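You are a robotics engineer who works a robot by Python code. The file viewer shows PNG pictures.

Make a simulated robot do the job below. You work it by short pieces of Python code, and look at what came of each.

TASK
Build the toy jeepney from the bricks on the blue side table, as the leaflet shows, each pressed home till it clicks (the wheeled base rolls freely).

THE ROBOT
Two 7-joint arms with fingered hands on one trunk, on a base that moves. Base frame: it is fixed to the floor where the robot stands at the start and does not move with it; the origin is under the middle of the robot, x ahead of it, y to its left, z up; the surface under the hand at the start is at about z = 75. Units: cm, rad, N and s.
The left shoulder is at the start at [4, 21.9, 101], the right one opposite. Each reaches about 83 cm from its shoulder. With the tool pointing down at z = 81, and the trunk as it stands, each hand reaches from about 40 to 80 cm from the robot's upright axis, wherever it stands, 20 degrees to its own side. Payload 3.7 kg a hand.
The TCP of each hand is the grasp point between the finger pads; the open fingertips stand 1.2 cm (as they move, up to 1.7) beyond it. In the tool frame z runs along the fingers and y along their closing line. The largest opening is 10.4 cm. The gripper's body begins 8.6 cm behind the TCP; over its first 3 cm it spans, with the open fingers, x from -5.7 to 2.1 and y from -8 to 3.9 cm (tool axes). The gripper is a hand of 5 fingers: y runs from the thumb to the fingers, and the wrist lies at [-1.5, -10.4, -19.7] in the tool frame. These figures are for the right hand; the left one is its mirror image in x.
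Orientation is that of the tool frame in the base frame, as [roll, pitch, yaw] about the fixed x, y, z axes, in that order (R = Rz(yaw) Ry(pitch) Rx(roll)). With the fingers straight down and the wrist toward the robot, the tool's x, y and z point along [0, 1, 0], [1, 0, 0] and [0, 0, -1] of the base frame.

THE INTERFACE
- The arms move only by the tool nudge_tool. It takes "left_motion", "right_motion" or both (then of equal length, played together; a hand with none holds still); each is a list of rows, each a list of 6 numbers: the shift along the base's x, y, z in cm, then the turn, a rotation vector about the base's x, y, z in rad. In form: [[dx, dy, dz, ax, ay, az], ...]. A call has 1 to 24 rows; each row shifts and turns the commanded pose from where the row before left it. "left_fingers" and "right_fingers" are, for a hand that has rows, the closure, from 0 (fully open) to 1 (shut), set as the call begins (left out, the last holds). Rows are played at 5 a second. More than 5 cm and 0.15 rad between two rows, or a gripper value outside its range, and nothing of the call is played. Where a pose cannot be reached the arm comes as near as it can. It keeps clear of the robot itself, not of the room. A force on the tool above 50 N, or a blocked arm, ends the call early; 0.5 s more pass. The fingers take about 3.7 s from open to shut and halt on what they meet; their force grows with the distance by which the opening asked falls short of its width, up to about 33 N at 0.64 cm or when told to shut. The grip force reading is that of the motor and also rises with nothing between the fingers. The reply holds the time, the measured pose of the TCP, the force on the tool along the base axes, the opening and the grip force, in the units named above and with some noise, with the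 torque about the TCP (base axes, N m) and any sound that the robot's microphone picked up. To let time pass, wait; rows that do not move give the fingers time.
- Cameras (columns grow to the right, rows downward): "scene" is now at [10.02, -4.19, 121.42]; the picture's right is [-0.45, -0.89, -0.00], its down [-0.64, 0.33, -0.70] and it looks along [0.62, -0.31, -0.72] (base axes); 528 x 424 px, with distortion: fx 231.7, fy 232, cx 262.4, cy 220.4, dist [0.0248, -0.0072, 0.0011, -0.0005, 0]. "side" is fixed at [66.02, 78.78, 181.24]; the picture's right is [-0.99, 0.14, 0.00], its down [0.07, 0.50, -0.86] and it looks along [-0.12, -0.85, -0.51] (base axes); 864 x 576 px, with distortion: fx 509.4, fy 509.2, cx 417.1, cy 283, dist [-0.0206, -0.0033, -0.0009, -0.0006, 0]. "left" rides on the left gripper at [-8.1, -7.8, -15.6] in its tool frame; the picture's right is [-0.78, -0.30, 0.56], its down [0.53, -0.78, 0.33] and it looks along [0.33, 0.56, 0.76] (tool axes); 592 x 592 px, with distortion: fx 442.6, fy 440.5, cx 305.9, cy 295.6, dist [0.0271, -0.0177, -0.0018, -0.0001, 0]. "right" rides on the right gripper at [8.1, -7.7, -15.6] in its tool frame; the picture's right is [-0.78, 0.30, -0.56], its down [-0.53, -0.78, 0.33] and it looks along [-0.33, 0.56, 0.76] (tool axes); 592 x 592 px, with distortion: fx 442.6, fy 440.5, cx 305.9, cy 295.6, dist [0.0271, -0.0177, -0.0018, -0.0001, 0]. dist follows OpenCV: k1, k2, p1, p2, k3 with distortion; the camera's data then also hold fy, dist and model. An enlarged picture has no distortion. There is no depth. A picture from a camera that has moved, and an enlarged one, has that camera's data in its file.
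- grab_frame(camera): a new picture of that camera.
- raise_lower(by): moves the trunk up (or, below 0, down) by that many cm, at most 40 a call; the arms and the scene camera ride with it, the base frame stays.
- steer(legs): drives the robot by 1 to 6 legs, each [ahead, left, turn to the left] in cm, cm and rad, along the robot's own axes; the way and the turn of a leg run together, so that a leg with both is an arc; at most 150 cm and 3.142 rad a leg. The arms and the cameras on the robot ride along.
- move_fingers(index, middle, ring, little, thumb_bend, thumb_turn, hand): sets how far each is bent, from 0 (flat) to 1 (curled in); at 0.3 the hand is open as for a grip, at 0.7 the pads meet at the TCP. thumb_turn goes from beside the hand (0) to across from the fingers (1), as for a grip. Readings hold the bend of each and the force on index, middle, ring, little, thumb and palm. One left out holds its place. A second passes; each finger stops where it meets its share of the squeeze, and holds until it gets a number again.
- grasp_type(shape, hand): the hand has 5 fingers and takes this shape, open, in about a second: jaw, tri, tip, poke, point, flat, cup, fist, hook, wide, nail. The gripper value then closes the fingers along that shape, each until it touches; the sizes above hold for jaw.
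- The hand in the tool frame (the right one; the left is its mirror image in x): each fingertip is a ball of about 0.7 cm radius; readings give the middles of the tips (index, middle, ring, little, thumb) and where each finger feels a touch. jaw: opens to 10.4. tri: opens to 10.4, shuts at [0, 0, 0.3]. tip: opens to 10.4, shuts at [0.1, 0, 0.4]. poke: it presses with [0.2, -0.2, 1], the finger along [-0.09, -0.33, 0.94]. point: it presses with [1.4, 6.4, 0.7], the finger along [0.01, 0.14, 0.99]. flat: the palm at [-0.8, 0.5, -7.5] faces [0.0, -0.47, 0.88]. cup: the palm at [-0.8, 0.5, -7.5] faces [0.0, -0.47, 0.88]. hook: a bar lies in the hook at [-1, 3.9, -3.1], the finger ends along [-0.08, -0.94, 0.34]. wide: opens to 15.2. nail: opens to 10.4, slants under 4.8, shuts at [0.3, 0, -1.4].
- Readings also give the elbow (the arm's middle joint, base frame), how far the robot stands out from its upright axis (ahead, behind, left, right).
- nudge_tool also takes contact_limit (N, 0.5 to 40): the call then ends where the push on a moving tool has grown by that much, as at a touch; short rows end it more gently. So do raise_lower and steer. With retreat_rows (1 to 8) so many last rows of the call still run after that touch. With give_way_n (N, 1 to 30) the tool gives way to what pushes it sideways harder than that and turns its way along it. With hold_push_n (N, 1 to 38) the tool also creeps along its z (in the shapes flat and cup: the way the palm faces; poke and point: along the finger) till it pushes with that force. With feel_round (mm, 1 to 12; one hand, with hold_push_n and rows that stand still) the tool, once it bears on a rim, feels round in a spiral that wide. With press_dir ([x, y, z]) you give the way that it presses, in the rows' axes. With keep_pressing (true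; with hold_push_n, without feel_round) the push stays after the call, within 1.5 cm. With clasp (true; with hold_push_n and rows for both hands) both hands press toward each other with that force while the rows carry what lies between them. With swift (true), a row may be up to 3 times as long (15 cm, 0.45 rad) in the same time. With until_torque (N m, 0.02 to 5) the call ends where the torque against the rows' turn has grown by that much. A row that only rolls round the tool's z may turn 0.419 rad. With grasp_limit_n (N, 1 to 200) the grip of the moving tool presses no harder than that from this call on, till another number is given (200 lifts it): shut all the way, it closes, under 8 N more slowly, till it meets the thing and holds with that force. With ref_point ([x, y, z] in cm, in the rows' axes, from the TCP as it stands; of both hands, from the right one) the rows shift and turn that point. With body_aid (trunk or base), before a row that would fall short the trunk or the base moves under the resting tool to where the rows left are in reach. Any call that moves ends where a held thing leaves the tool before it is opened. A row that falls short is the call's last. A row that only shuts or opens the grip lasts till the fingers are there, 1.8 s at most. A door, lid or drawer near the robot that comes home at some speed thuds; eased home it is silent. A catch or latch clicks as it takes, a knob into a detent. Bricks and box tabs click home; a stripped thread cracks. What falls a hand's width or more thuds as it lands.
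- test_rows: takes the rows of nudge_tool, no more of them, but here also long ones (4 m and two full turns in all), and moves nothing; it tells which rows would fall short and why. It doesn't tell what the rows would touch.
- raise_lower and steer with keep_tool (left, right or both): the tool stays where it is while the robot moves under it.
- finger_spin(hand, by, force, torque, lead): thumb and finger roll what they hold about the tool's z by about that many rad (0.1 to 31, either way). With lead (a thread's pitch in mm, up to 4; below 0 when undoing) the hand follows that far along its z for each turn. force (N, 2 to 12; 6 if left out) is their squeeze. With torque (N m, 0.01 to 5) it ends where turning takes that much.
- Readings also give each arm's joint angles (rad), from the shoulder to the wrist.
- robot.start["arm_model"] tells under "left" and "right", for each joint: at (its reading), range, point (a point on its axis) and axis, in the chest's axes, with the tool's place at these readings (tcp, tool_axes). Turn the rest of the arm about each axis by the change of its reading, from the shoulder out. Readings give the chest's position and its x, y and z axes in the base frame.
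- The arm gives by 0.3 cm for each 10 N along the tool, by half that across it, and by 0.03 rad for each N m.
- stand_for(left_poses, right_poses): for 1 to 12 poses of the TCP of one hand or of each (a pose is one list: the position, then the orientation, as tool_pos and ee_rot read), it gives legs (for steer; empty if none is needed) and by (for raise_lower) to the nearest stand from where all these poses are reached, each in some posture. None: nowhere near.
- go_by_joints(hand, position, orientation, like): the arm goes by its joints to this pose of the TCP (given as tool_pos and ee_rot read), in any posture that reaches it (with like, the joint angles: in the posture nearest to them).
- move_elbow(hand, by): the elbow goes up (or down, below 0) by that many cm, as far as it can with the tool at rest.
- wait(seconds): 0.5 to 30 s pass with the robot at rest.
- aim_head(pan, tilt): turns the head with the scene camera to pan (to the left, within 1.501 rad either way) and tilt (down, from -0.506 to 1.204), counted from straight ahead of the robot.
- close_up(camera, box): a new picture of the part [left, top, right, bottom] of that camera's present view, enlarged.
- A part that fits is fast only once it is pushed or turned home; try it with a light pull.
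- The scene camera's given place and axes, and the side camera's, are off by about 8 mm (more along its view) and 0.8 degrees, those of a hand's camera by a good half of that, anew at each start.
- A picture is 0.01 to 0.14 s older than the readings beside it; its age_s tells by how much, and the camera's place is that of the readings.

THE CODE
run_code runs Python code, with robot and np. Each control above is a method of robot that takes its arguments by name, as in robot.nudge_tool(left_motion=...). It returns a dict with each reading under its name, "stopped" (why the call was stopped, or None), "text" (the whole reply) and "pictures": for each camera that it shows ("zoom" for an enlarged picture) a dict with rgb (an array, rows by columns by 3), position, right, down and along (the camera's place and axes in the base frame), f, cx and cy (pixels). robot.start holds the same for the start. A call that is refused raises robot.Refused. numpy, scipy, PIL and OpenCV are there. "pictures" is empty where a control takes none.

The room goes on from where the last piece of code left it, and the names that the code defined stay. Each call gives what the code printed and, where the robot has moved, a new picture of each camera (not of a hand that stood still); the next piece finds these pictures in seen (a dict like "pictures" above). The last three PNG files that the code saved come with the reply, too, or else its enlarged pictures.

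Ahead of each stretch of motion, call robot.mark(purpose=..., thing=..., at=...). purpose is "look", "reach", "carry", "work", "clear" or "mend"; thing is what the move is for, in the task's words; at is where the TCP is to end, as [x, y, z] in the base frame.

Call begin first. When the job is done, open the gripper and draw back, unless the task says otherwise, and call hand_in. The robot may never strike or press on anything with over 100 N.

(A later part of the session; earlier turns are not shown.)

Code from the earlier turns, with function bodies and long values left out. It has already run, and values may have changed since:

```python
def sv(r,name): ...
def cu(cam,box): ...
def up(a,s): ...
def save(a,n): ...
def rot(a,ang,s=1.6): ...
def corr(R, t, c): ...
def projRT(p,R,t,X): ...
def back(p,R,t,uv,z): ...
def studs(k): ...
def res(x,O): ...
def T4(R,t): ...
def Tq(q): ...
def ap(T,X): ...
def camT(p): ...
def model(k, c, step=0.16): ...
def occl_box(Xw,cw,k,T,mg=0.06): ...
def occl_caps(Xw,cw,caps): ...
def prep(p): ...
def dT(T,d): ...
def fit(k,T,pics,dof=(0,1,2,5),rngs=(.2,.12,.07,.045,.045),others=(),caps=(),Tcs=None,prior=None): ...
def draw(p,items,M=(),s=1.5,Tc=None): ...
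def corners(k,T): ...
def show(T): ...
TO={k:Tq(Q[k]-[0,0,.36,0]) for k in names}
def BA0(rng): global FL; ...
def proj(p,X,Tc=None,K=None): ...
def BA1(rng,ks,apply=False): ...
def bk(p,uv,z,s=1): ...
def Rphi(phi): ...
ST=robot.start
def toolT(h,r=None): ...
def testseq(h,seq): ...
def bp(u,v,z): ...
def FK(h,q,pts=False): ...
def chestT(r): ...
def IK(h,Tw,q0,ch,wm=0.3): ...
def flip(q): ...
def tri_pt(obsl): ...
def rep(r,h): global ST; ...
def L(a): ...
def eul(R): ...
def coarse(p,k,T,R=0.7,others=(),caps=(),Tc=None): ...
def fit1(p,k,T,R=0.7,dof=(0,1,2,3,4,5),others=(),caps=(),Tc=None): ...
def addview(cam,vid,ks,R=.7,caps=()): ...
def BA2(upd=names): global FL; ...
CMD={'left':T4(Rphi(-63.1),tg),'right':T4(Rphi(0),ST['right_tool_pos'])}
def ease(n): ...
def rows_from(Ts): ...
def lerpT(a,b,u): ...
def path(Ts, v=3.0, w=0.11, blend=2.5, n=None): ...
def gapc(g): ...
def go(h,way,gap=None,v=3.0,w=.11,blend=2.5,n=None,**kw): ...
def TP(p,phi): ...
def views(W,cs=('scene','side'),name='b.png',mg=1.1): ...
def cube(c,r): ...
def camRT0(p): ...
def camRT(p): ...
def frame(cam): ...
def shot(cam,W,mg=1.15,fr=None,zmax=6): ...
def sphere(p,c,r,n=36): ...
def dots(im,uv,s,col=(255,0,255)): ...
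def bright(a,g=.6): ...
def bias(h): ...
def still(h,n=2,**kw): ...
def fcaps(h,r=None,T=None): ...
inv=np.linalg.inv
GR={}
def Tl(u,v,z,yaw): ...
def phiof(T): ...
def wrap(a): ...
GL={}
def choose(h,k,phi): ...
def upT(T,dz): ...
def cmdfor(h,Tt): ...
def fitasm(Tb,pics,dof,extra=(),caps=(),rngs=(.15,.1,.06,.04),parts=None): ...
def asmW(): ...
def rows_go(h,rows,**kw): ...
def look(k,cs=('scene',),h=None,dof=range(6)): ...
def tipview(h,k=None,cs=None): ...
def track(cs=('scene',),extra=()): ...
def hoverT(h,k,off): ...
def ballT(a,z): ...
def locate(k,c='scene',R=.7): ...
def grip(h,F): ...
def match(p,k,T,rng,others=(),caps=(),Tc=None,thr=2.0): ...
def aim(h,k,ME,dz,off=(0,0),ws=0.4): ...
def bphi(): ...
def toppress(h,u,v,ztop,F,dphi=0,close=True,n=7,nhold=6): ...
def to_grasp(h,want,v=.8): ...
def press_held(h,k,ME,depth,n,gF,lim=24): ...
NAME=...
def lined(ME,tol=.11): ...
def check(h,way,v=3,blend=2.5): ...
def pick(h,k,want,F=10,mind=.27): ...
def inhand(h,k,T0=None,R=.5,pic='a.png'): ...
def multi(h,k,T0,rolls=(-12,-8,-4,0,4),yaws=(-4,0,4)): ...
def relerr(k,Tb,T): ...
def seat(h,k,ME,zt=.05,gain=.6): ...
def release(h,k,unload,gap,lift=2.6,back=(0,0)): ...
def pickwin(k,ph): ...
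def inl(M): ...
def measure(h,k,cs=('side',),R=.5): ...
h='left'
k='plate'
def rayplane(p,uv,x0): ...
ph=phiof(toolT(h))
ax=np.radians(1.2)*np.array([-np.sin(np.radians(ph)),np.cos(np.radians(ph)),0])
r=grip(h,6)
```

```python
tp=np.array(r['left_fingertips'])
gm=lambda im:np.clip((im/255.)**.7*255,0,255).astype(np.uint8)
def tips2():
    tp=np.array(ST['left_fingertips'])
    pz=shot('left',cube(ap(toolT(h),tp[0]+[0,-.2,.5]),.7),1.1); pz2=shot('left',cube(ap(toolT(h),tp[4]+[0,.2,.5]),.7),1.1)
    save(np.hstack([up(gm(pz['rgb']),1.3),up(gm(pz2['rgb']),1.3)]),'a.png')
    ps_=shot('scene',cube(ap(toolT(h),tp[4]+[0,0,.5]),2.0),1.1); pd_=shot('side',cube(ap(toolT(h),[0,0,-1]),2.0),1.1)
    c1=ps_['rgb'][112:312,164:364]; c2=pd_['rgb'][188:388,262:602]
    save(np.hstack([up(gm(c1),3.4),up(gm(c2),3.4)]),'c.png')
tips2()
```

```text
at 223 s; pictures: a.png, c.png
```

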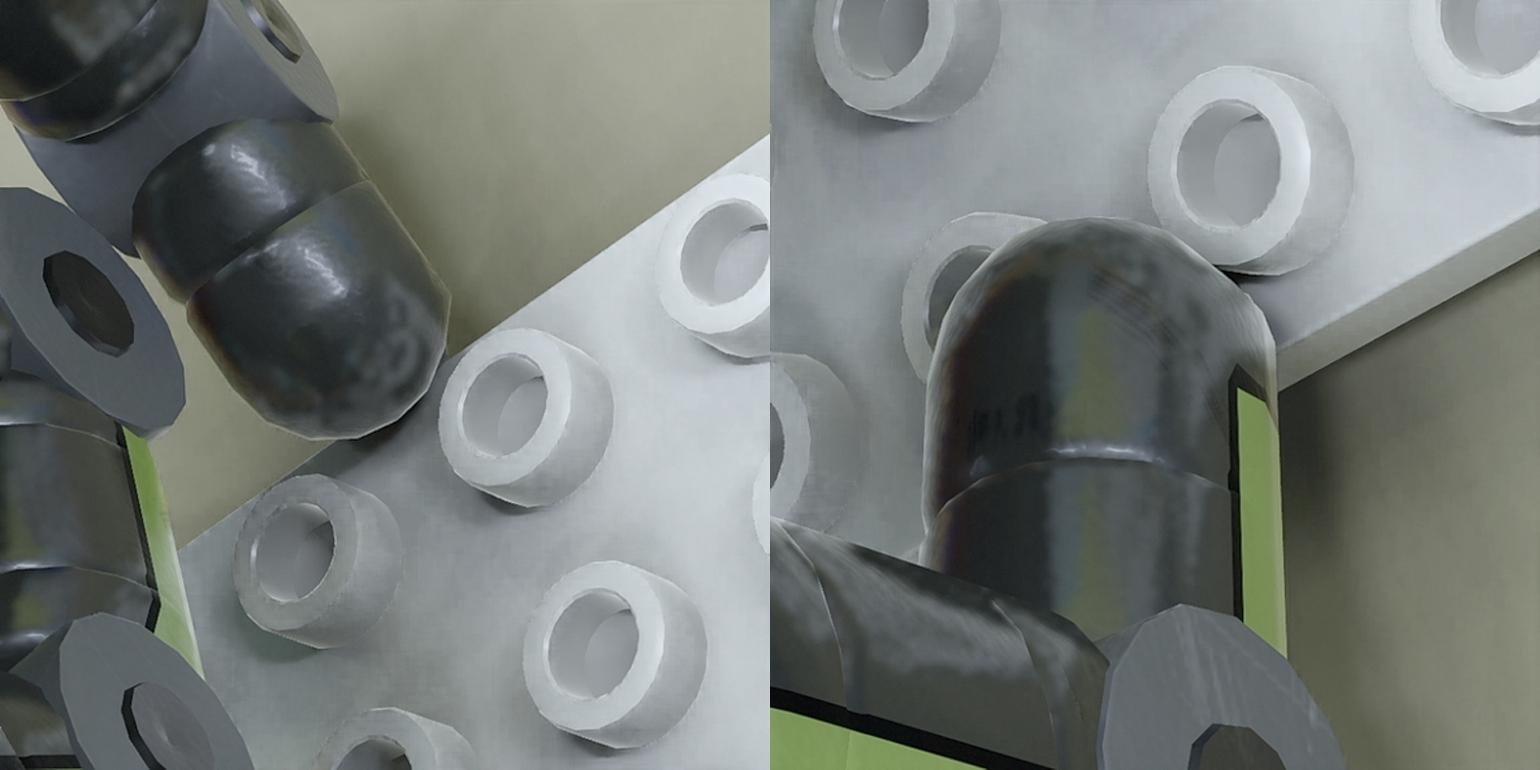

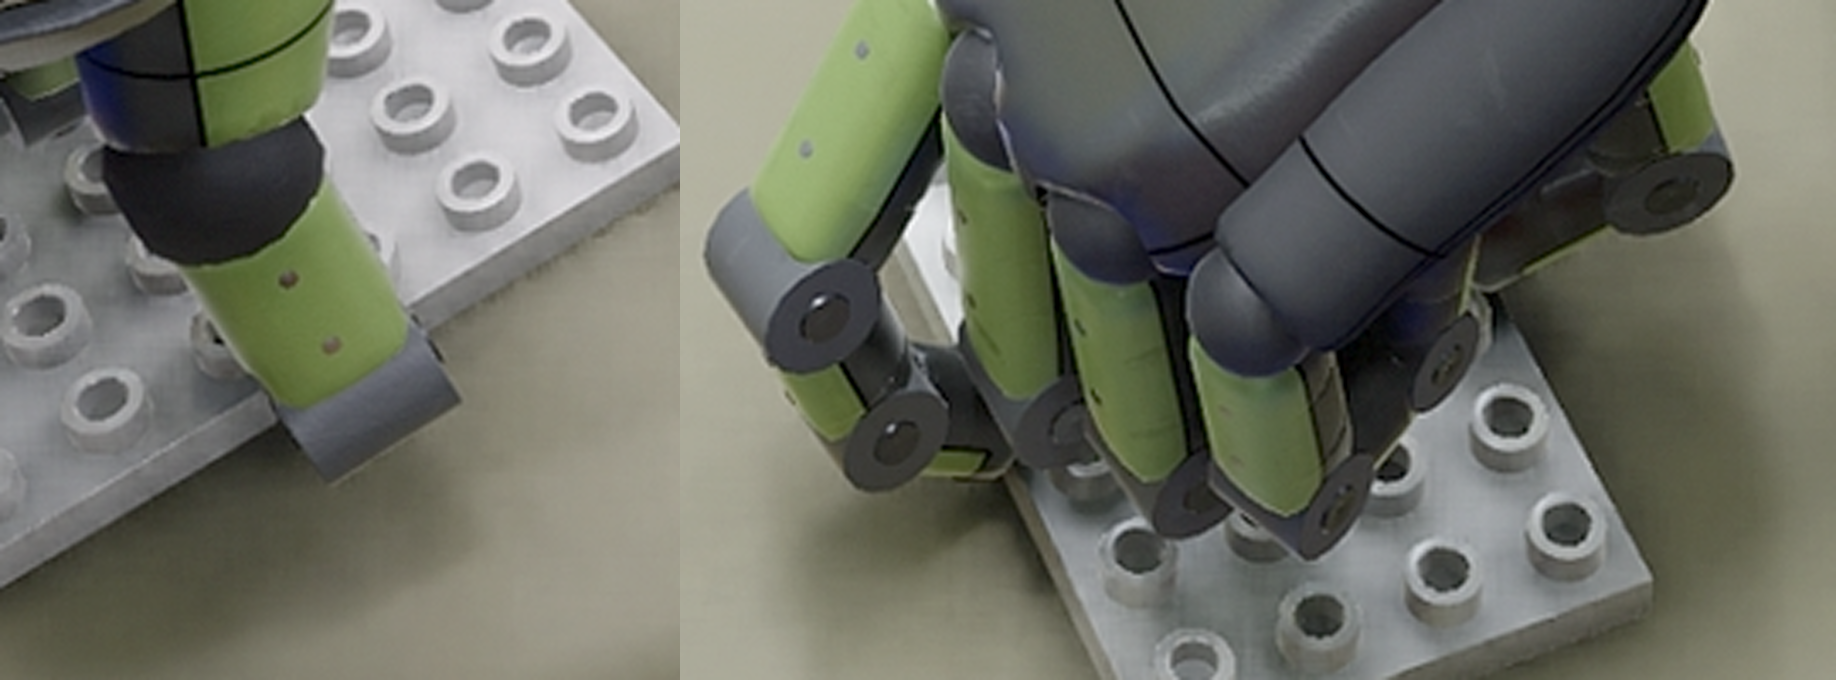

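```python
a1=ax/1.2
r=rows_go(h,[[0,0,.12,*(-.8*a1)]]*2,left_fingers=gapc(5.25)); print(r['left_fingertips'])
T,p,m=inhand(h,k,TO[k],pic=None)
r=rows_go(h,[[0,0,-.15,0,0,0],[0,0,-.17,*(.5*a1)]],left_fingers=gapc(4.7)); print(r['left_fingertips'])
T,p,m=inhand(h,k,TO[k],pic=None)
tips2()
```

```text
t 224.3 stop None left [51.54 -1.63 76.04] [179.39   0.06  13.88] F [0.9, -0.9, 2.3] M [-0.01, 0.07, 0.02] gap 5.16 grip 0.0 [0.0, 0.0, 0.1, 0.0, 3.0, 0.0] {'left_touch': [None, None, None, None, [0.26, -2.83, -0.34]], "left joints allow a turn about the tool's z of": [2.967, -1.745]}
[[-0.02, 3.42, -1.09], [0.93, -0.41, -5.22], [2.46, -0.69, -6.05], [3.59, -0.63, -6.56], [-0.1, -3.27, -1.31]]
plate score 0.75 370 0.16 world [ 51.594  -1.71   76.499  -0.21   -0.129 104.295] in tool [  -0.091    0.038   -0.459 -179.604    0.19    -0.416]
t 225.2 stop None left [51.55 -1.65 76.  ] [179.56   0.4   13.99] F [-1.1, 0.5, 6.0] M [0.03, -0.04, -0.01] gap 5.16 grip 5.8 [6.5, 0.0, 0.0, 0.1, 8.4, 0.0] {'left_touch': [[0.47, 3.09, -0.4], None, None, None, [-0.31, -2.88, -0.46]], "left joints allow a turn about the tool's z of": [2.793, -1.745]}
[[-0.02, 3.42, -1.09], [0.84, -0.36, -5.37], [2.57, -0.76, -6.05], [3.65, -0.65, -6.65], [0.05, -3.29, -1.24]]
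plate score 0.74 373 0.15 world [ 51.596  -1.716  76.487  -0.19   -0.063 104.321] in tool [  -0.078    0.032   -0.486 -179.758    0.466   -0.325]
at 225 s; pictures: scene, side, a.png, c.png
```

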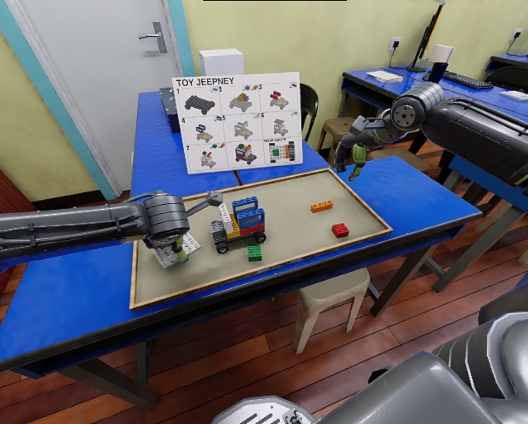

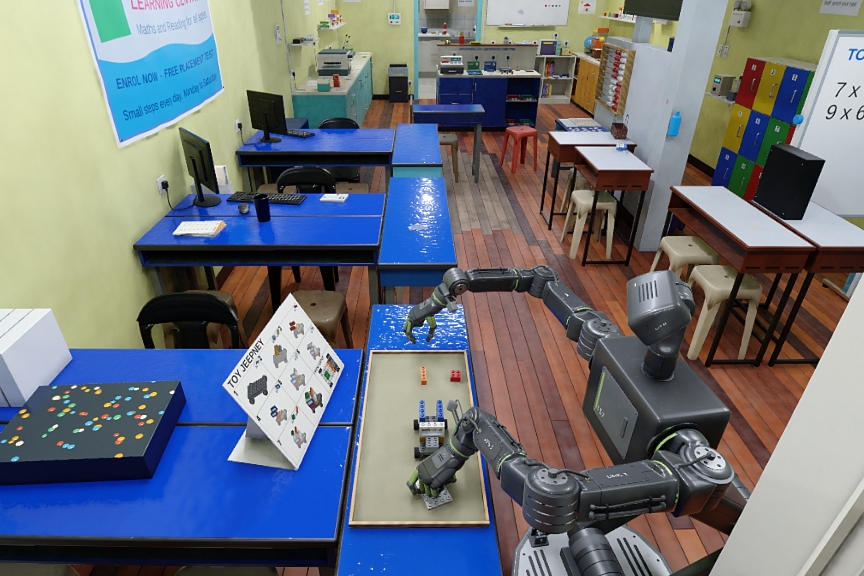

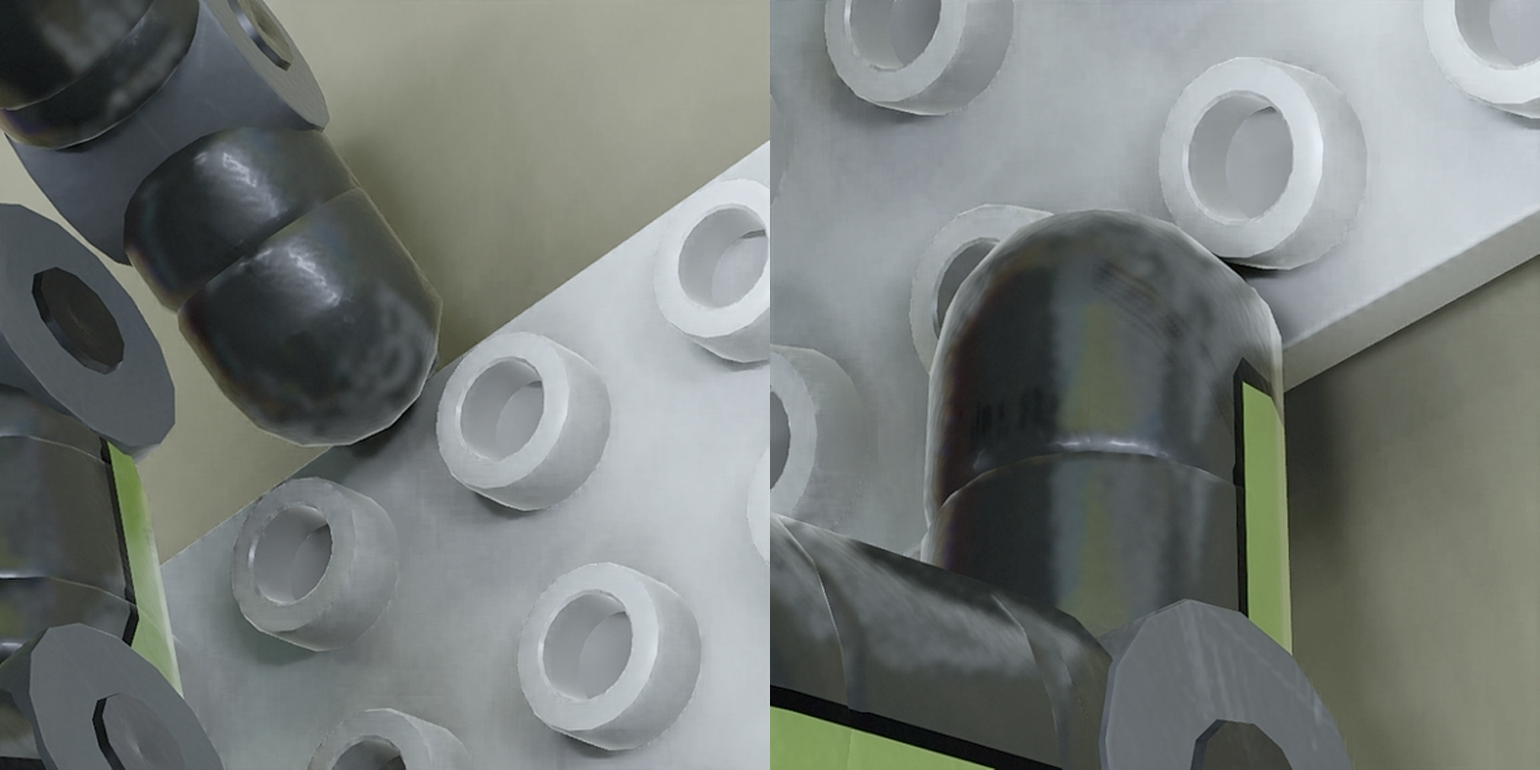

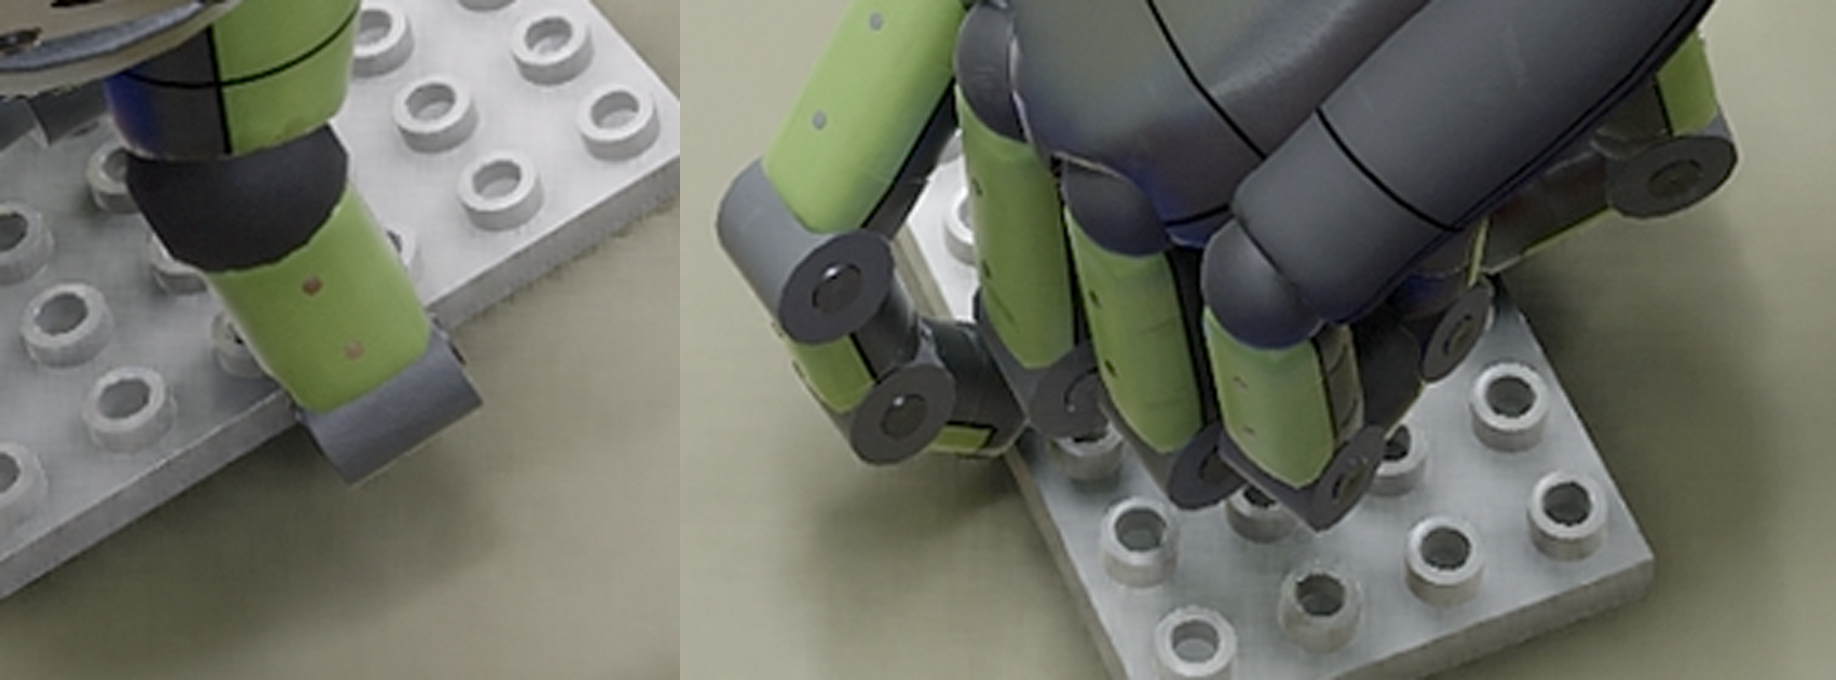

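```python
r=rows_go(h,[[0,0,.2,*(-.4*a1)]]*2,left_fingers=gapc(5.25)); print(r['left_fingertips'])
T,p,m=inhand(h,k,TO[k],pic=None)
r=rows_go(h,[[0]*6],left_fingers=gapc(4.92)); print(r['left_fingertips'])
T,p,m=inhand(h,k,TO[k],pic=None)
tips2()
```

```text
t 226.1 stop None left [51.61 -1.83 75.98] [178.82   0.29  13.76] F [1.2, -0.2, 2.0] M [0.0, 0.06, 0.03] gap 5.18 grip 0.0 [0.1, 0.1, 0.0, 0.1, 1.6, 0.0] {'left_touch': [None, None, None, None, [0.25, -2.84, -0.44]], "left joints allow a turn about the tool's z of": [1.222, -1.745]}
[[-0.02, 3.42, -1.09], [0.84, -0.36, -5.37], [2.35, -0.7, -6.06], [3.65, -0.65, -6.65], [0.05, -3.29, -1.24]]
plate score 0.74 373 0.16 world [ 51.645  -1.869  76.391  -0.198  -0.017 104.169] in tool [  -0.048    0.033   -0.41  -179.021    0.312   -0.4  ]
t 226.8 stop None left [51.59 -1.81 75.96] [178.82   0.29  13.88] F [-0.4, -0.2, 0.7] M [-0.03, -0.04, 0.02] gap 5.04 grip 6.2 [3.4, 0.0, 0.0, 0.0, 3.4, 0.0] {'left_mean force': [0.17, -0.13, 1.05], 'left_touch': [[-0.03, 2.65, -0.5], None, None, None, [-0.23, -2.62, -0.53]], 'right_mean force': [-0.03, -0.13, 0.09], "left joints allow a turn about the tool's z of": [1.222, -1.745]}
[[-0.08, 2.98, -1.07], [0.82, -0.37, -5.33], [2.48, -0.67, -5.96], [3.61, -0.72, -6.52], [-0.15, -3.13, -1.34]]
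plate score 0.46 352 0.16 world [ 51.786  -1.849  76.377  -0.112  -0.025 105.502] in tool [  -0.087    0.19    -0.413 -178.941    0.345   -1.618]
at 227 s; pictures: scene, side, a.png, c.png
```

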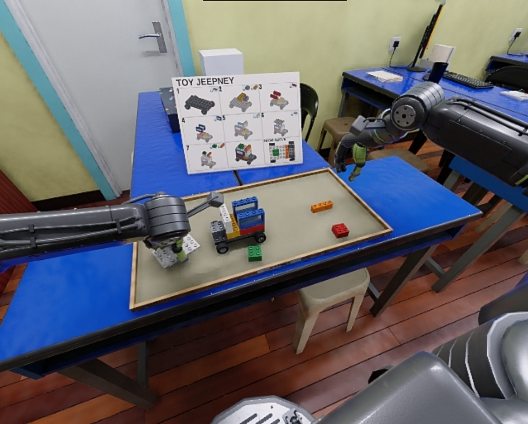

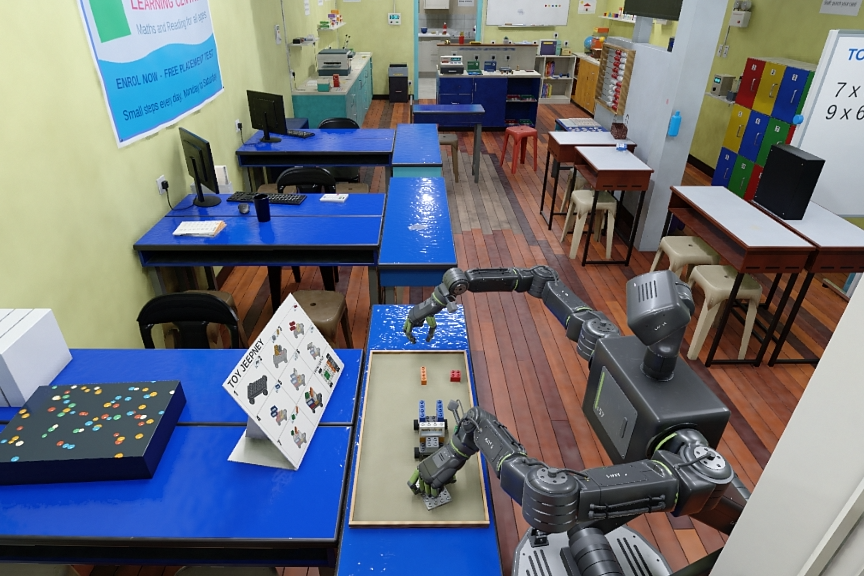

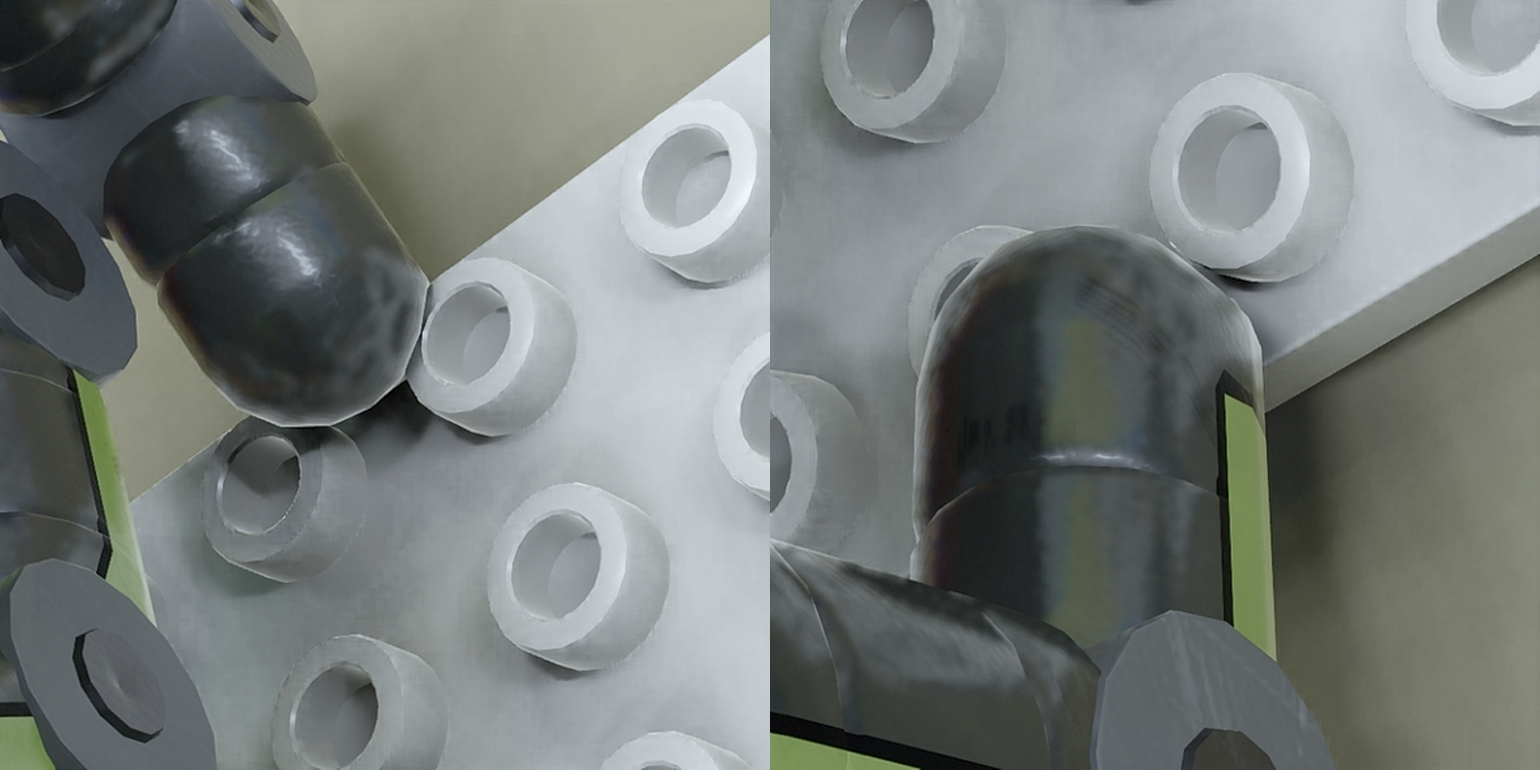

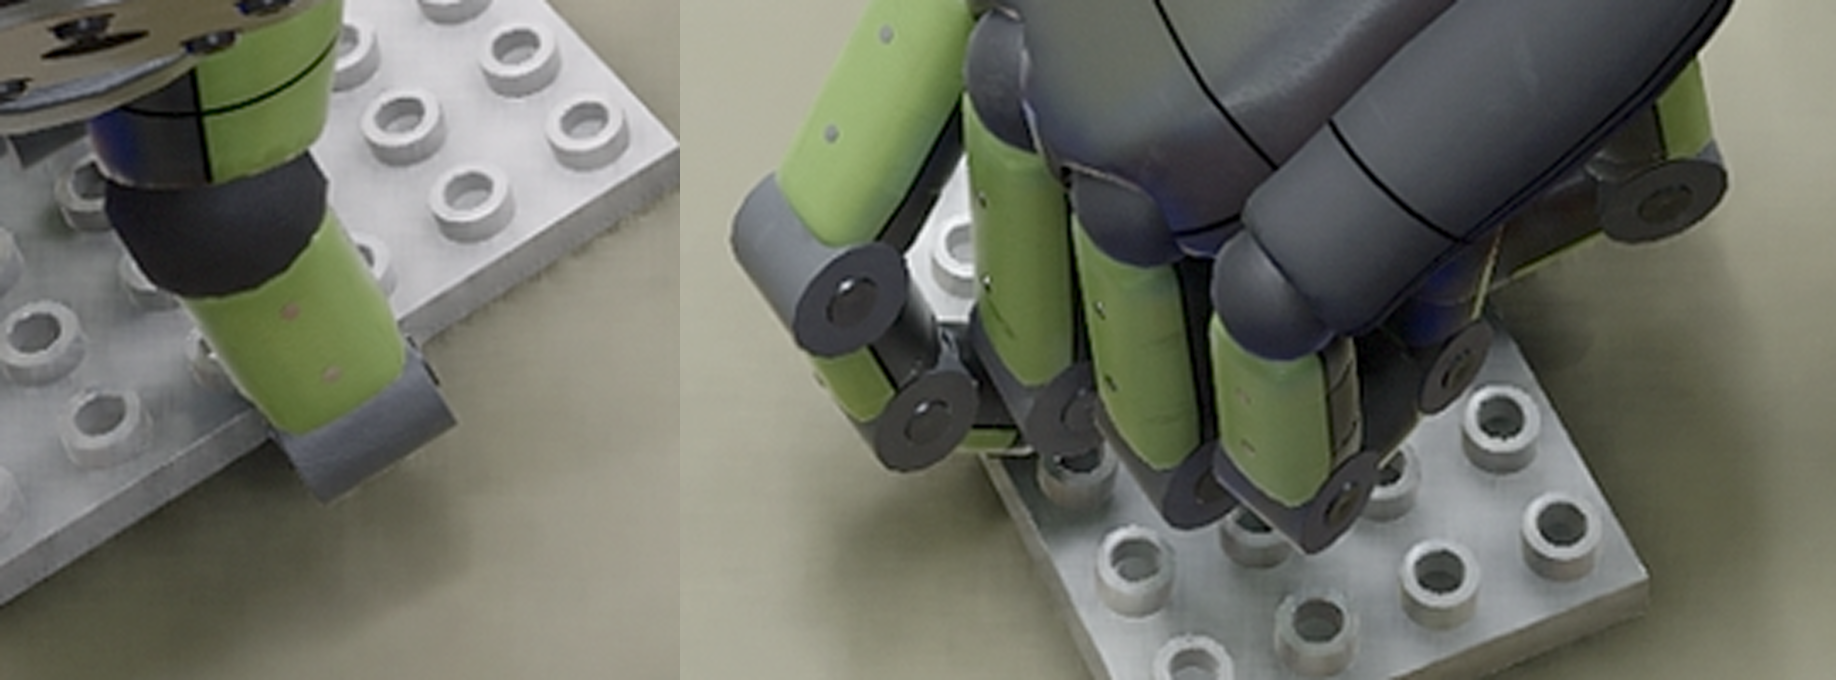

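```python
robot.mark(purpose='carry',thing=NAME[k],at=L(hoverT(h,k,[0,0,0])[:3,3]))
r=rows_go(h,[[0,0,0,0,0,0],[0,0,.1,0,0,0],[0,0,.25,0,0,0],[0,0,.35,0,0,0]],left_fingers=1.0); print(r['left_fingertips'])
for i in range(3):
    T,p,m=inhand(h,k,R=.4)
views(cube(toolT(h)[:3,3],5),('scene','side'),'c.png')
```

```text
t 228.0 stop None left [51.59 -1.65 76.69] [178.82   0.29  13.88] F [-0.8, 1.2, -0.9] M [-0.03, -0.01, -0.01] gap 5.08 grip 6.3 [4.2, 0.2, 0.0, 0.0, 3.6, 0.0] {'left_touch': [[-0.16, 2.79, -0.31], None, None, None, [-0.22, -2.67, -0.55]], "left joints allow a turn about the tool's z of": [2.967, -1.745]}
[[-0.11, 3.08, -1.16], [0.88, -0.25, -5.8], [2.47, -0.56, -6.55], [3.75, -0.42, -7.02], [-0.16, -2.94, -1.28]]
plate score 0.71 355 0.13 world [ 51.836  -1.668  77.104   0.723  -0.635 105.308] in tool [  -0.078    0.243   -0.408 -178.105    0.951   -1.411]
plate score 0.78 357 0.13 world [ 51.834  -1.668  77.106   0.743  -0.639 105.318] in tool [  -0.078    0.241   -0.411 -178.084    0.955   -1.421]
plate score 0.78 358 0.13 world [ 51.834  -1.668  77.106   0.743  -0.64  105.316] in tool [  -0.078    0.241   -0.411 -178.084    0.956   -1.42 ]
at 228 s; pictures: scene, left, side, a.png, c.png
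```

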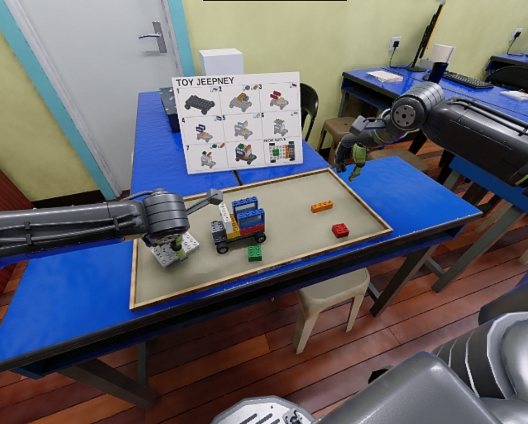

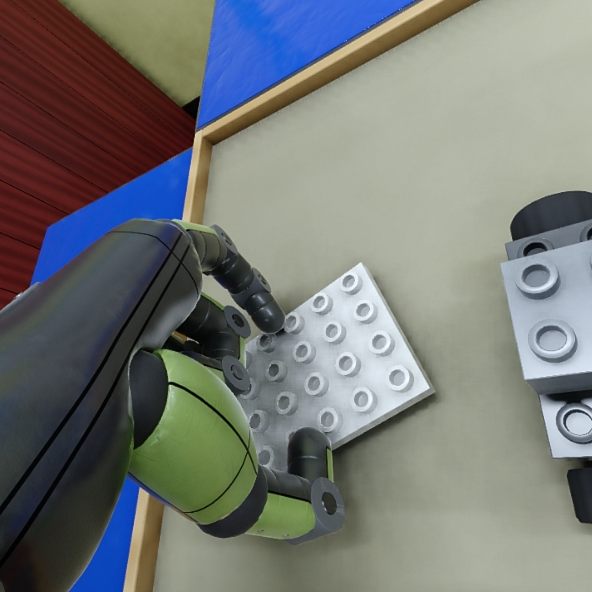

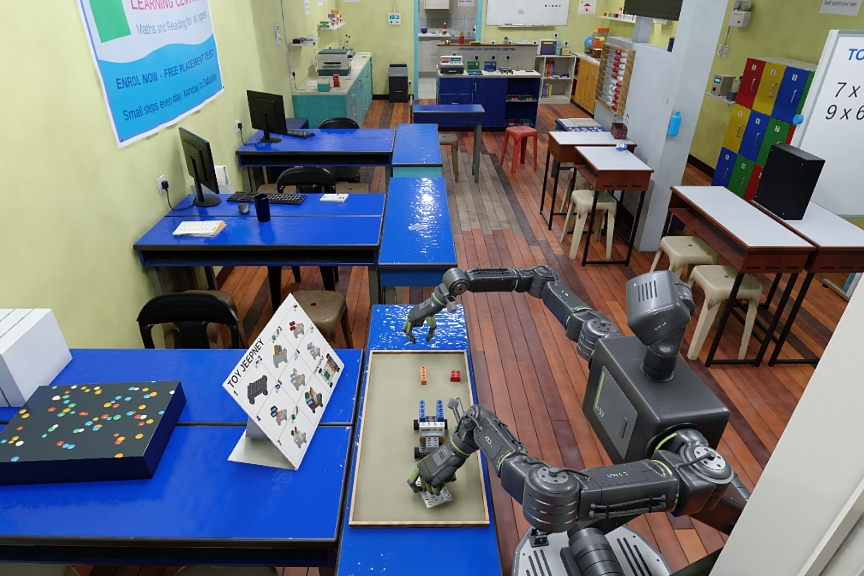

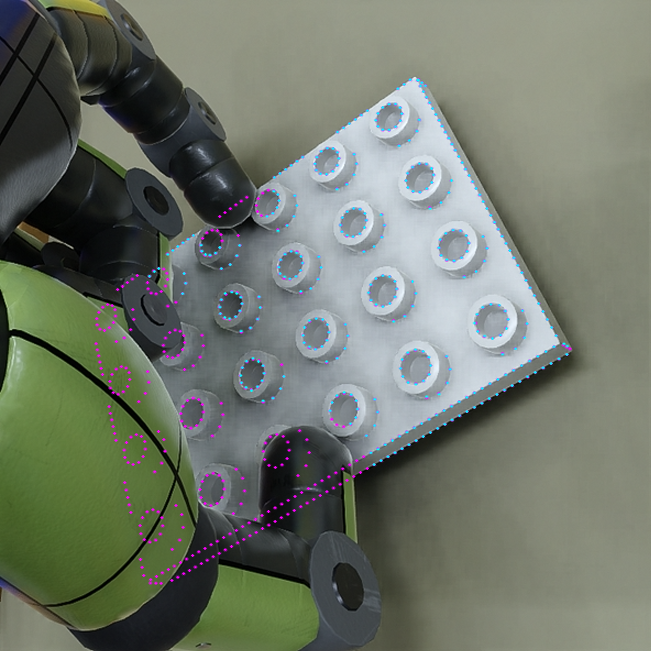

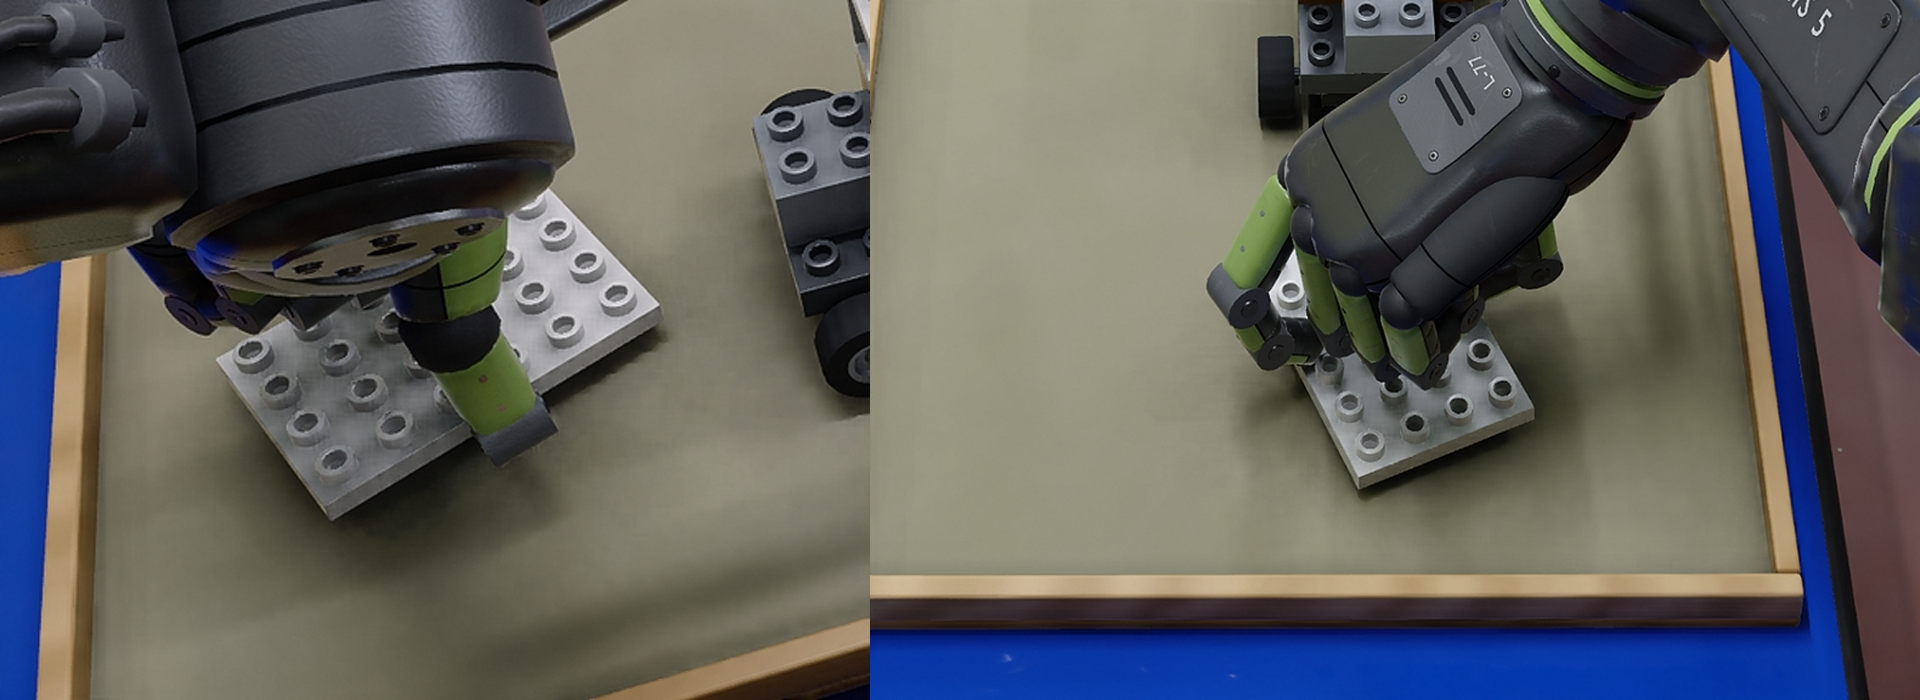

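```python
G0=GR[h].copy(); choose(h,k,-7); print(show(GL[k]))
r=rows_go(h,[[0,0,z,0,0,0] for z in(.3,.4,.4,.4,.3)])
T,p,m=inhand(h,k,R=.3)
d=show(inv(G0)@GR[h]); print(d)
assert np.abs(d[:3]).max()<.04 and np.abs(d[3:]).max()<1 and not r['stopped']
track(('scene',),[(k,T)])
Th=hoverT(h,k,[0,0,1.2]); print(show(Th))
T1=lerpT(CMD[h],Th,.12); T1[2,3]=Th[2,3]+.9
T2=lerpT(CMD[h],Th,.8); T2[2,3]=Th[2,3]+.7
check(h,[T1,T2,Th])
```

```text
[-1.6  0.   6.4  0.   0.   0. ]
t 229.2 stop None left [51.69 -1.69 78.4 ] [178.82   0.29  13.88] F [-0.3, 0.7, -0.5] M [0.01, 0.01, 0.03] gap 5.08 grip 6.2 [4.2, 0.1, 0.0, 0.0, 3.5, 0.0] {'left_touch': [[-0.04, 2.83, -0.38], None, None, None, [-0.21, -2.64, -0.61]], "left joints allow a turn about the tool's z of": [2.967, -1.745]}
plate score 0.77 357 0.15 world [ 51.935  -1.708  78.817   0.741  -0.648 105.312] in tool [  -0.078    0.242   -0.412 -178.086    0.964   -1.415]
[-0.001 -0.     0.001 -0.002 -0.009 -0.004]
base [ 49.311 -17.082  78.945   0.      0.     83.092] 0.77
[ 48.784 -18.626  86.404 178.339   0.746  81.818]
every row is in reach
at 229 s; pictures: scene, left, side, a.png
```

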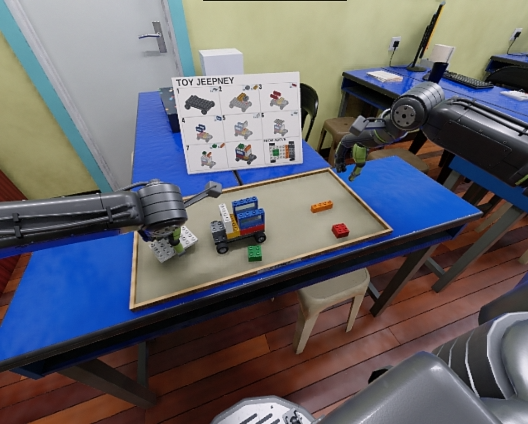

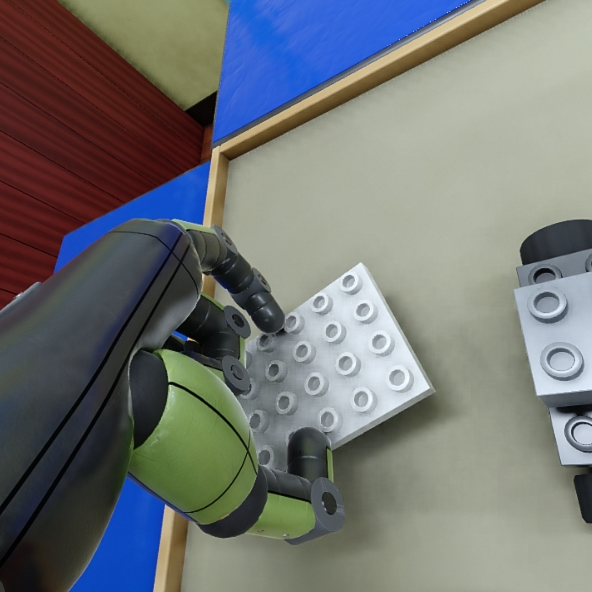

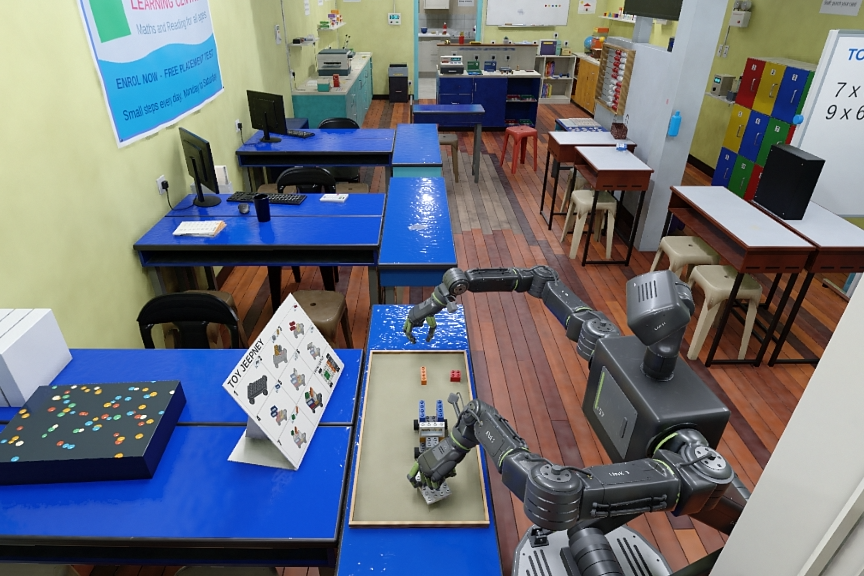

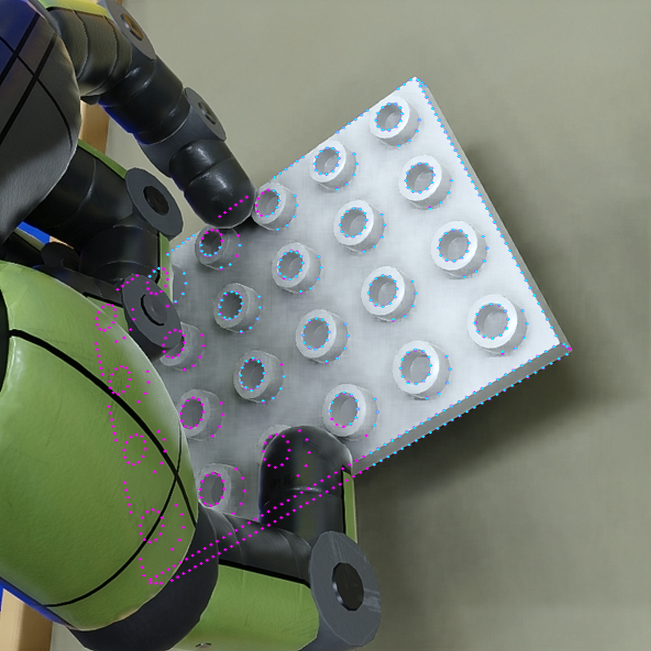

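```python
r=go(h,[T1,T2,Th],v=2.2,w=.06,blend=2.0)
ME=measure(h,k,cs=('scene','side'))
```

```text
t 232.0 stop None left [ 48.77 -18.48  86.02] [178.02   0.74  -7.9 ] F [0.3, -0.2, 0.0] M [0.0, 0.02, 0.01] gap 5.12 grip 6.0 [4.2, 0.1, 0.1, 0.1, 4.2, 0.1] {'left_touch': [[-0.12, 2.87, -0.38], None, None, None, [-0.3, -2.58, -0.46]], "left joints allow a turn about the tool's z of": [1.92, -0.524]}
plate score 0.68 362 0.11 world [ 48.953 -18.605  86.428  -0.526  -0.296  84.291] in tool [  -0.104    0.212   -0.399 -178.573    1.115   -2.149]
 hand cam: base [ 49.337 -16.995  78.957   0.237  -0.023  83.201] 274 308 ERR [-0.038  0.213  1.07  -0.76  -0.275  1.089]
base [ 49.301 -17.081  78.945   0.      0.     83.031] 0.75
  scene ERR [-0.07   0.126  1.07  -0.76  -0.276  1.254] 395
base [ 49.314 -17.082  78.945   0.      0.     83.107] 0.8
  side ERR [-0.105  0.191  1.07  -0.759 -0.277  1.351] 422
at 232 s; pictures: scene, left, side, a.png
```

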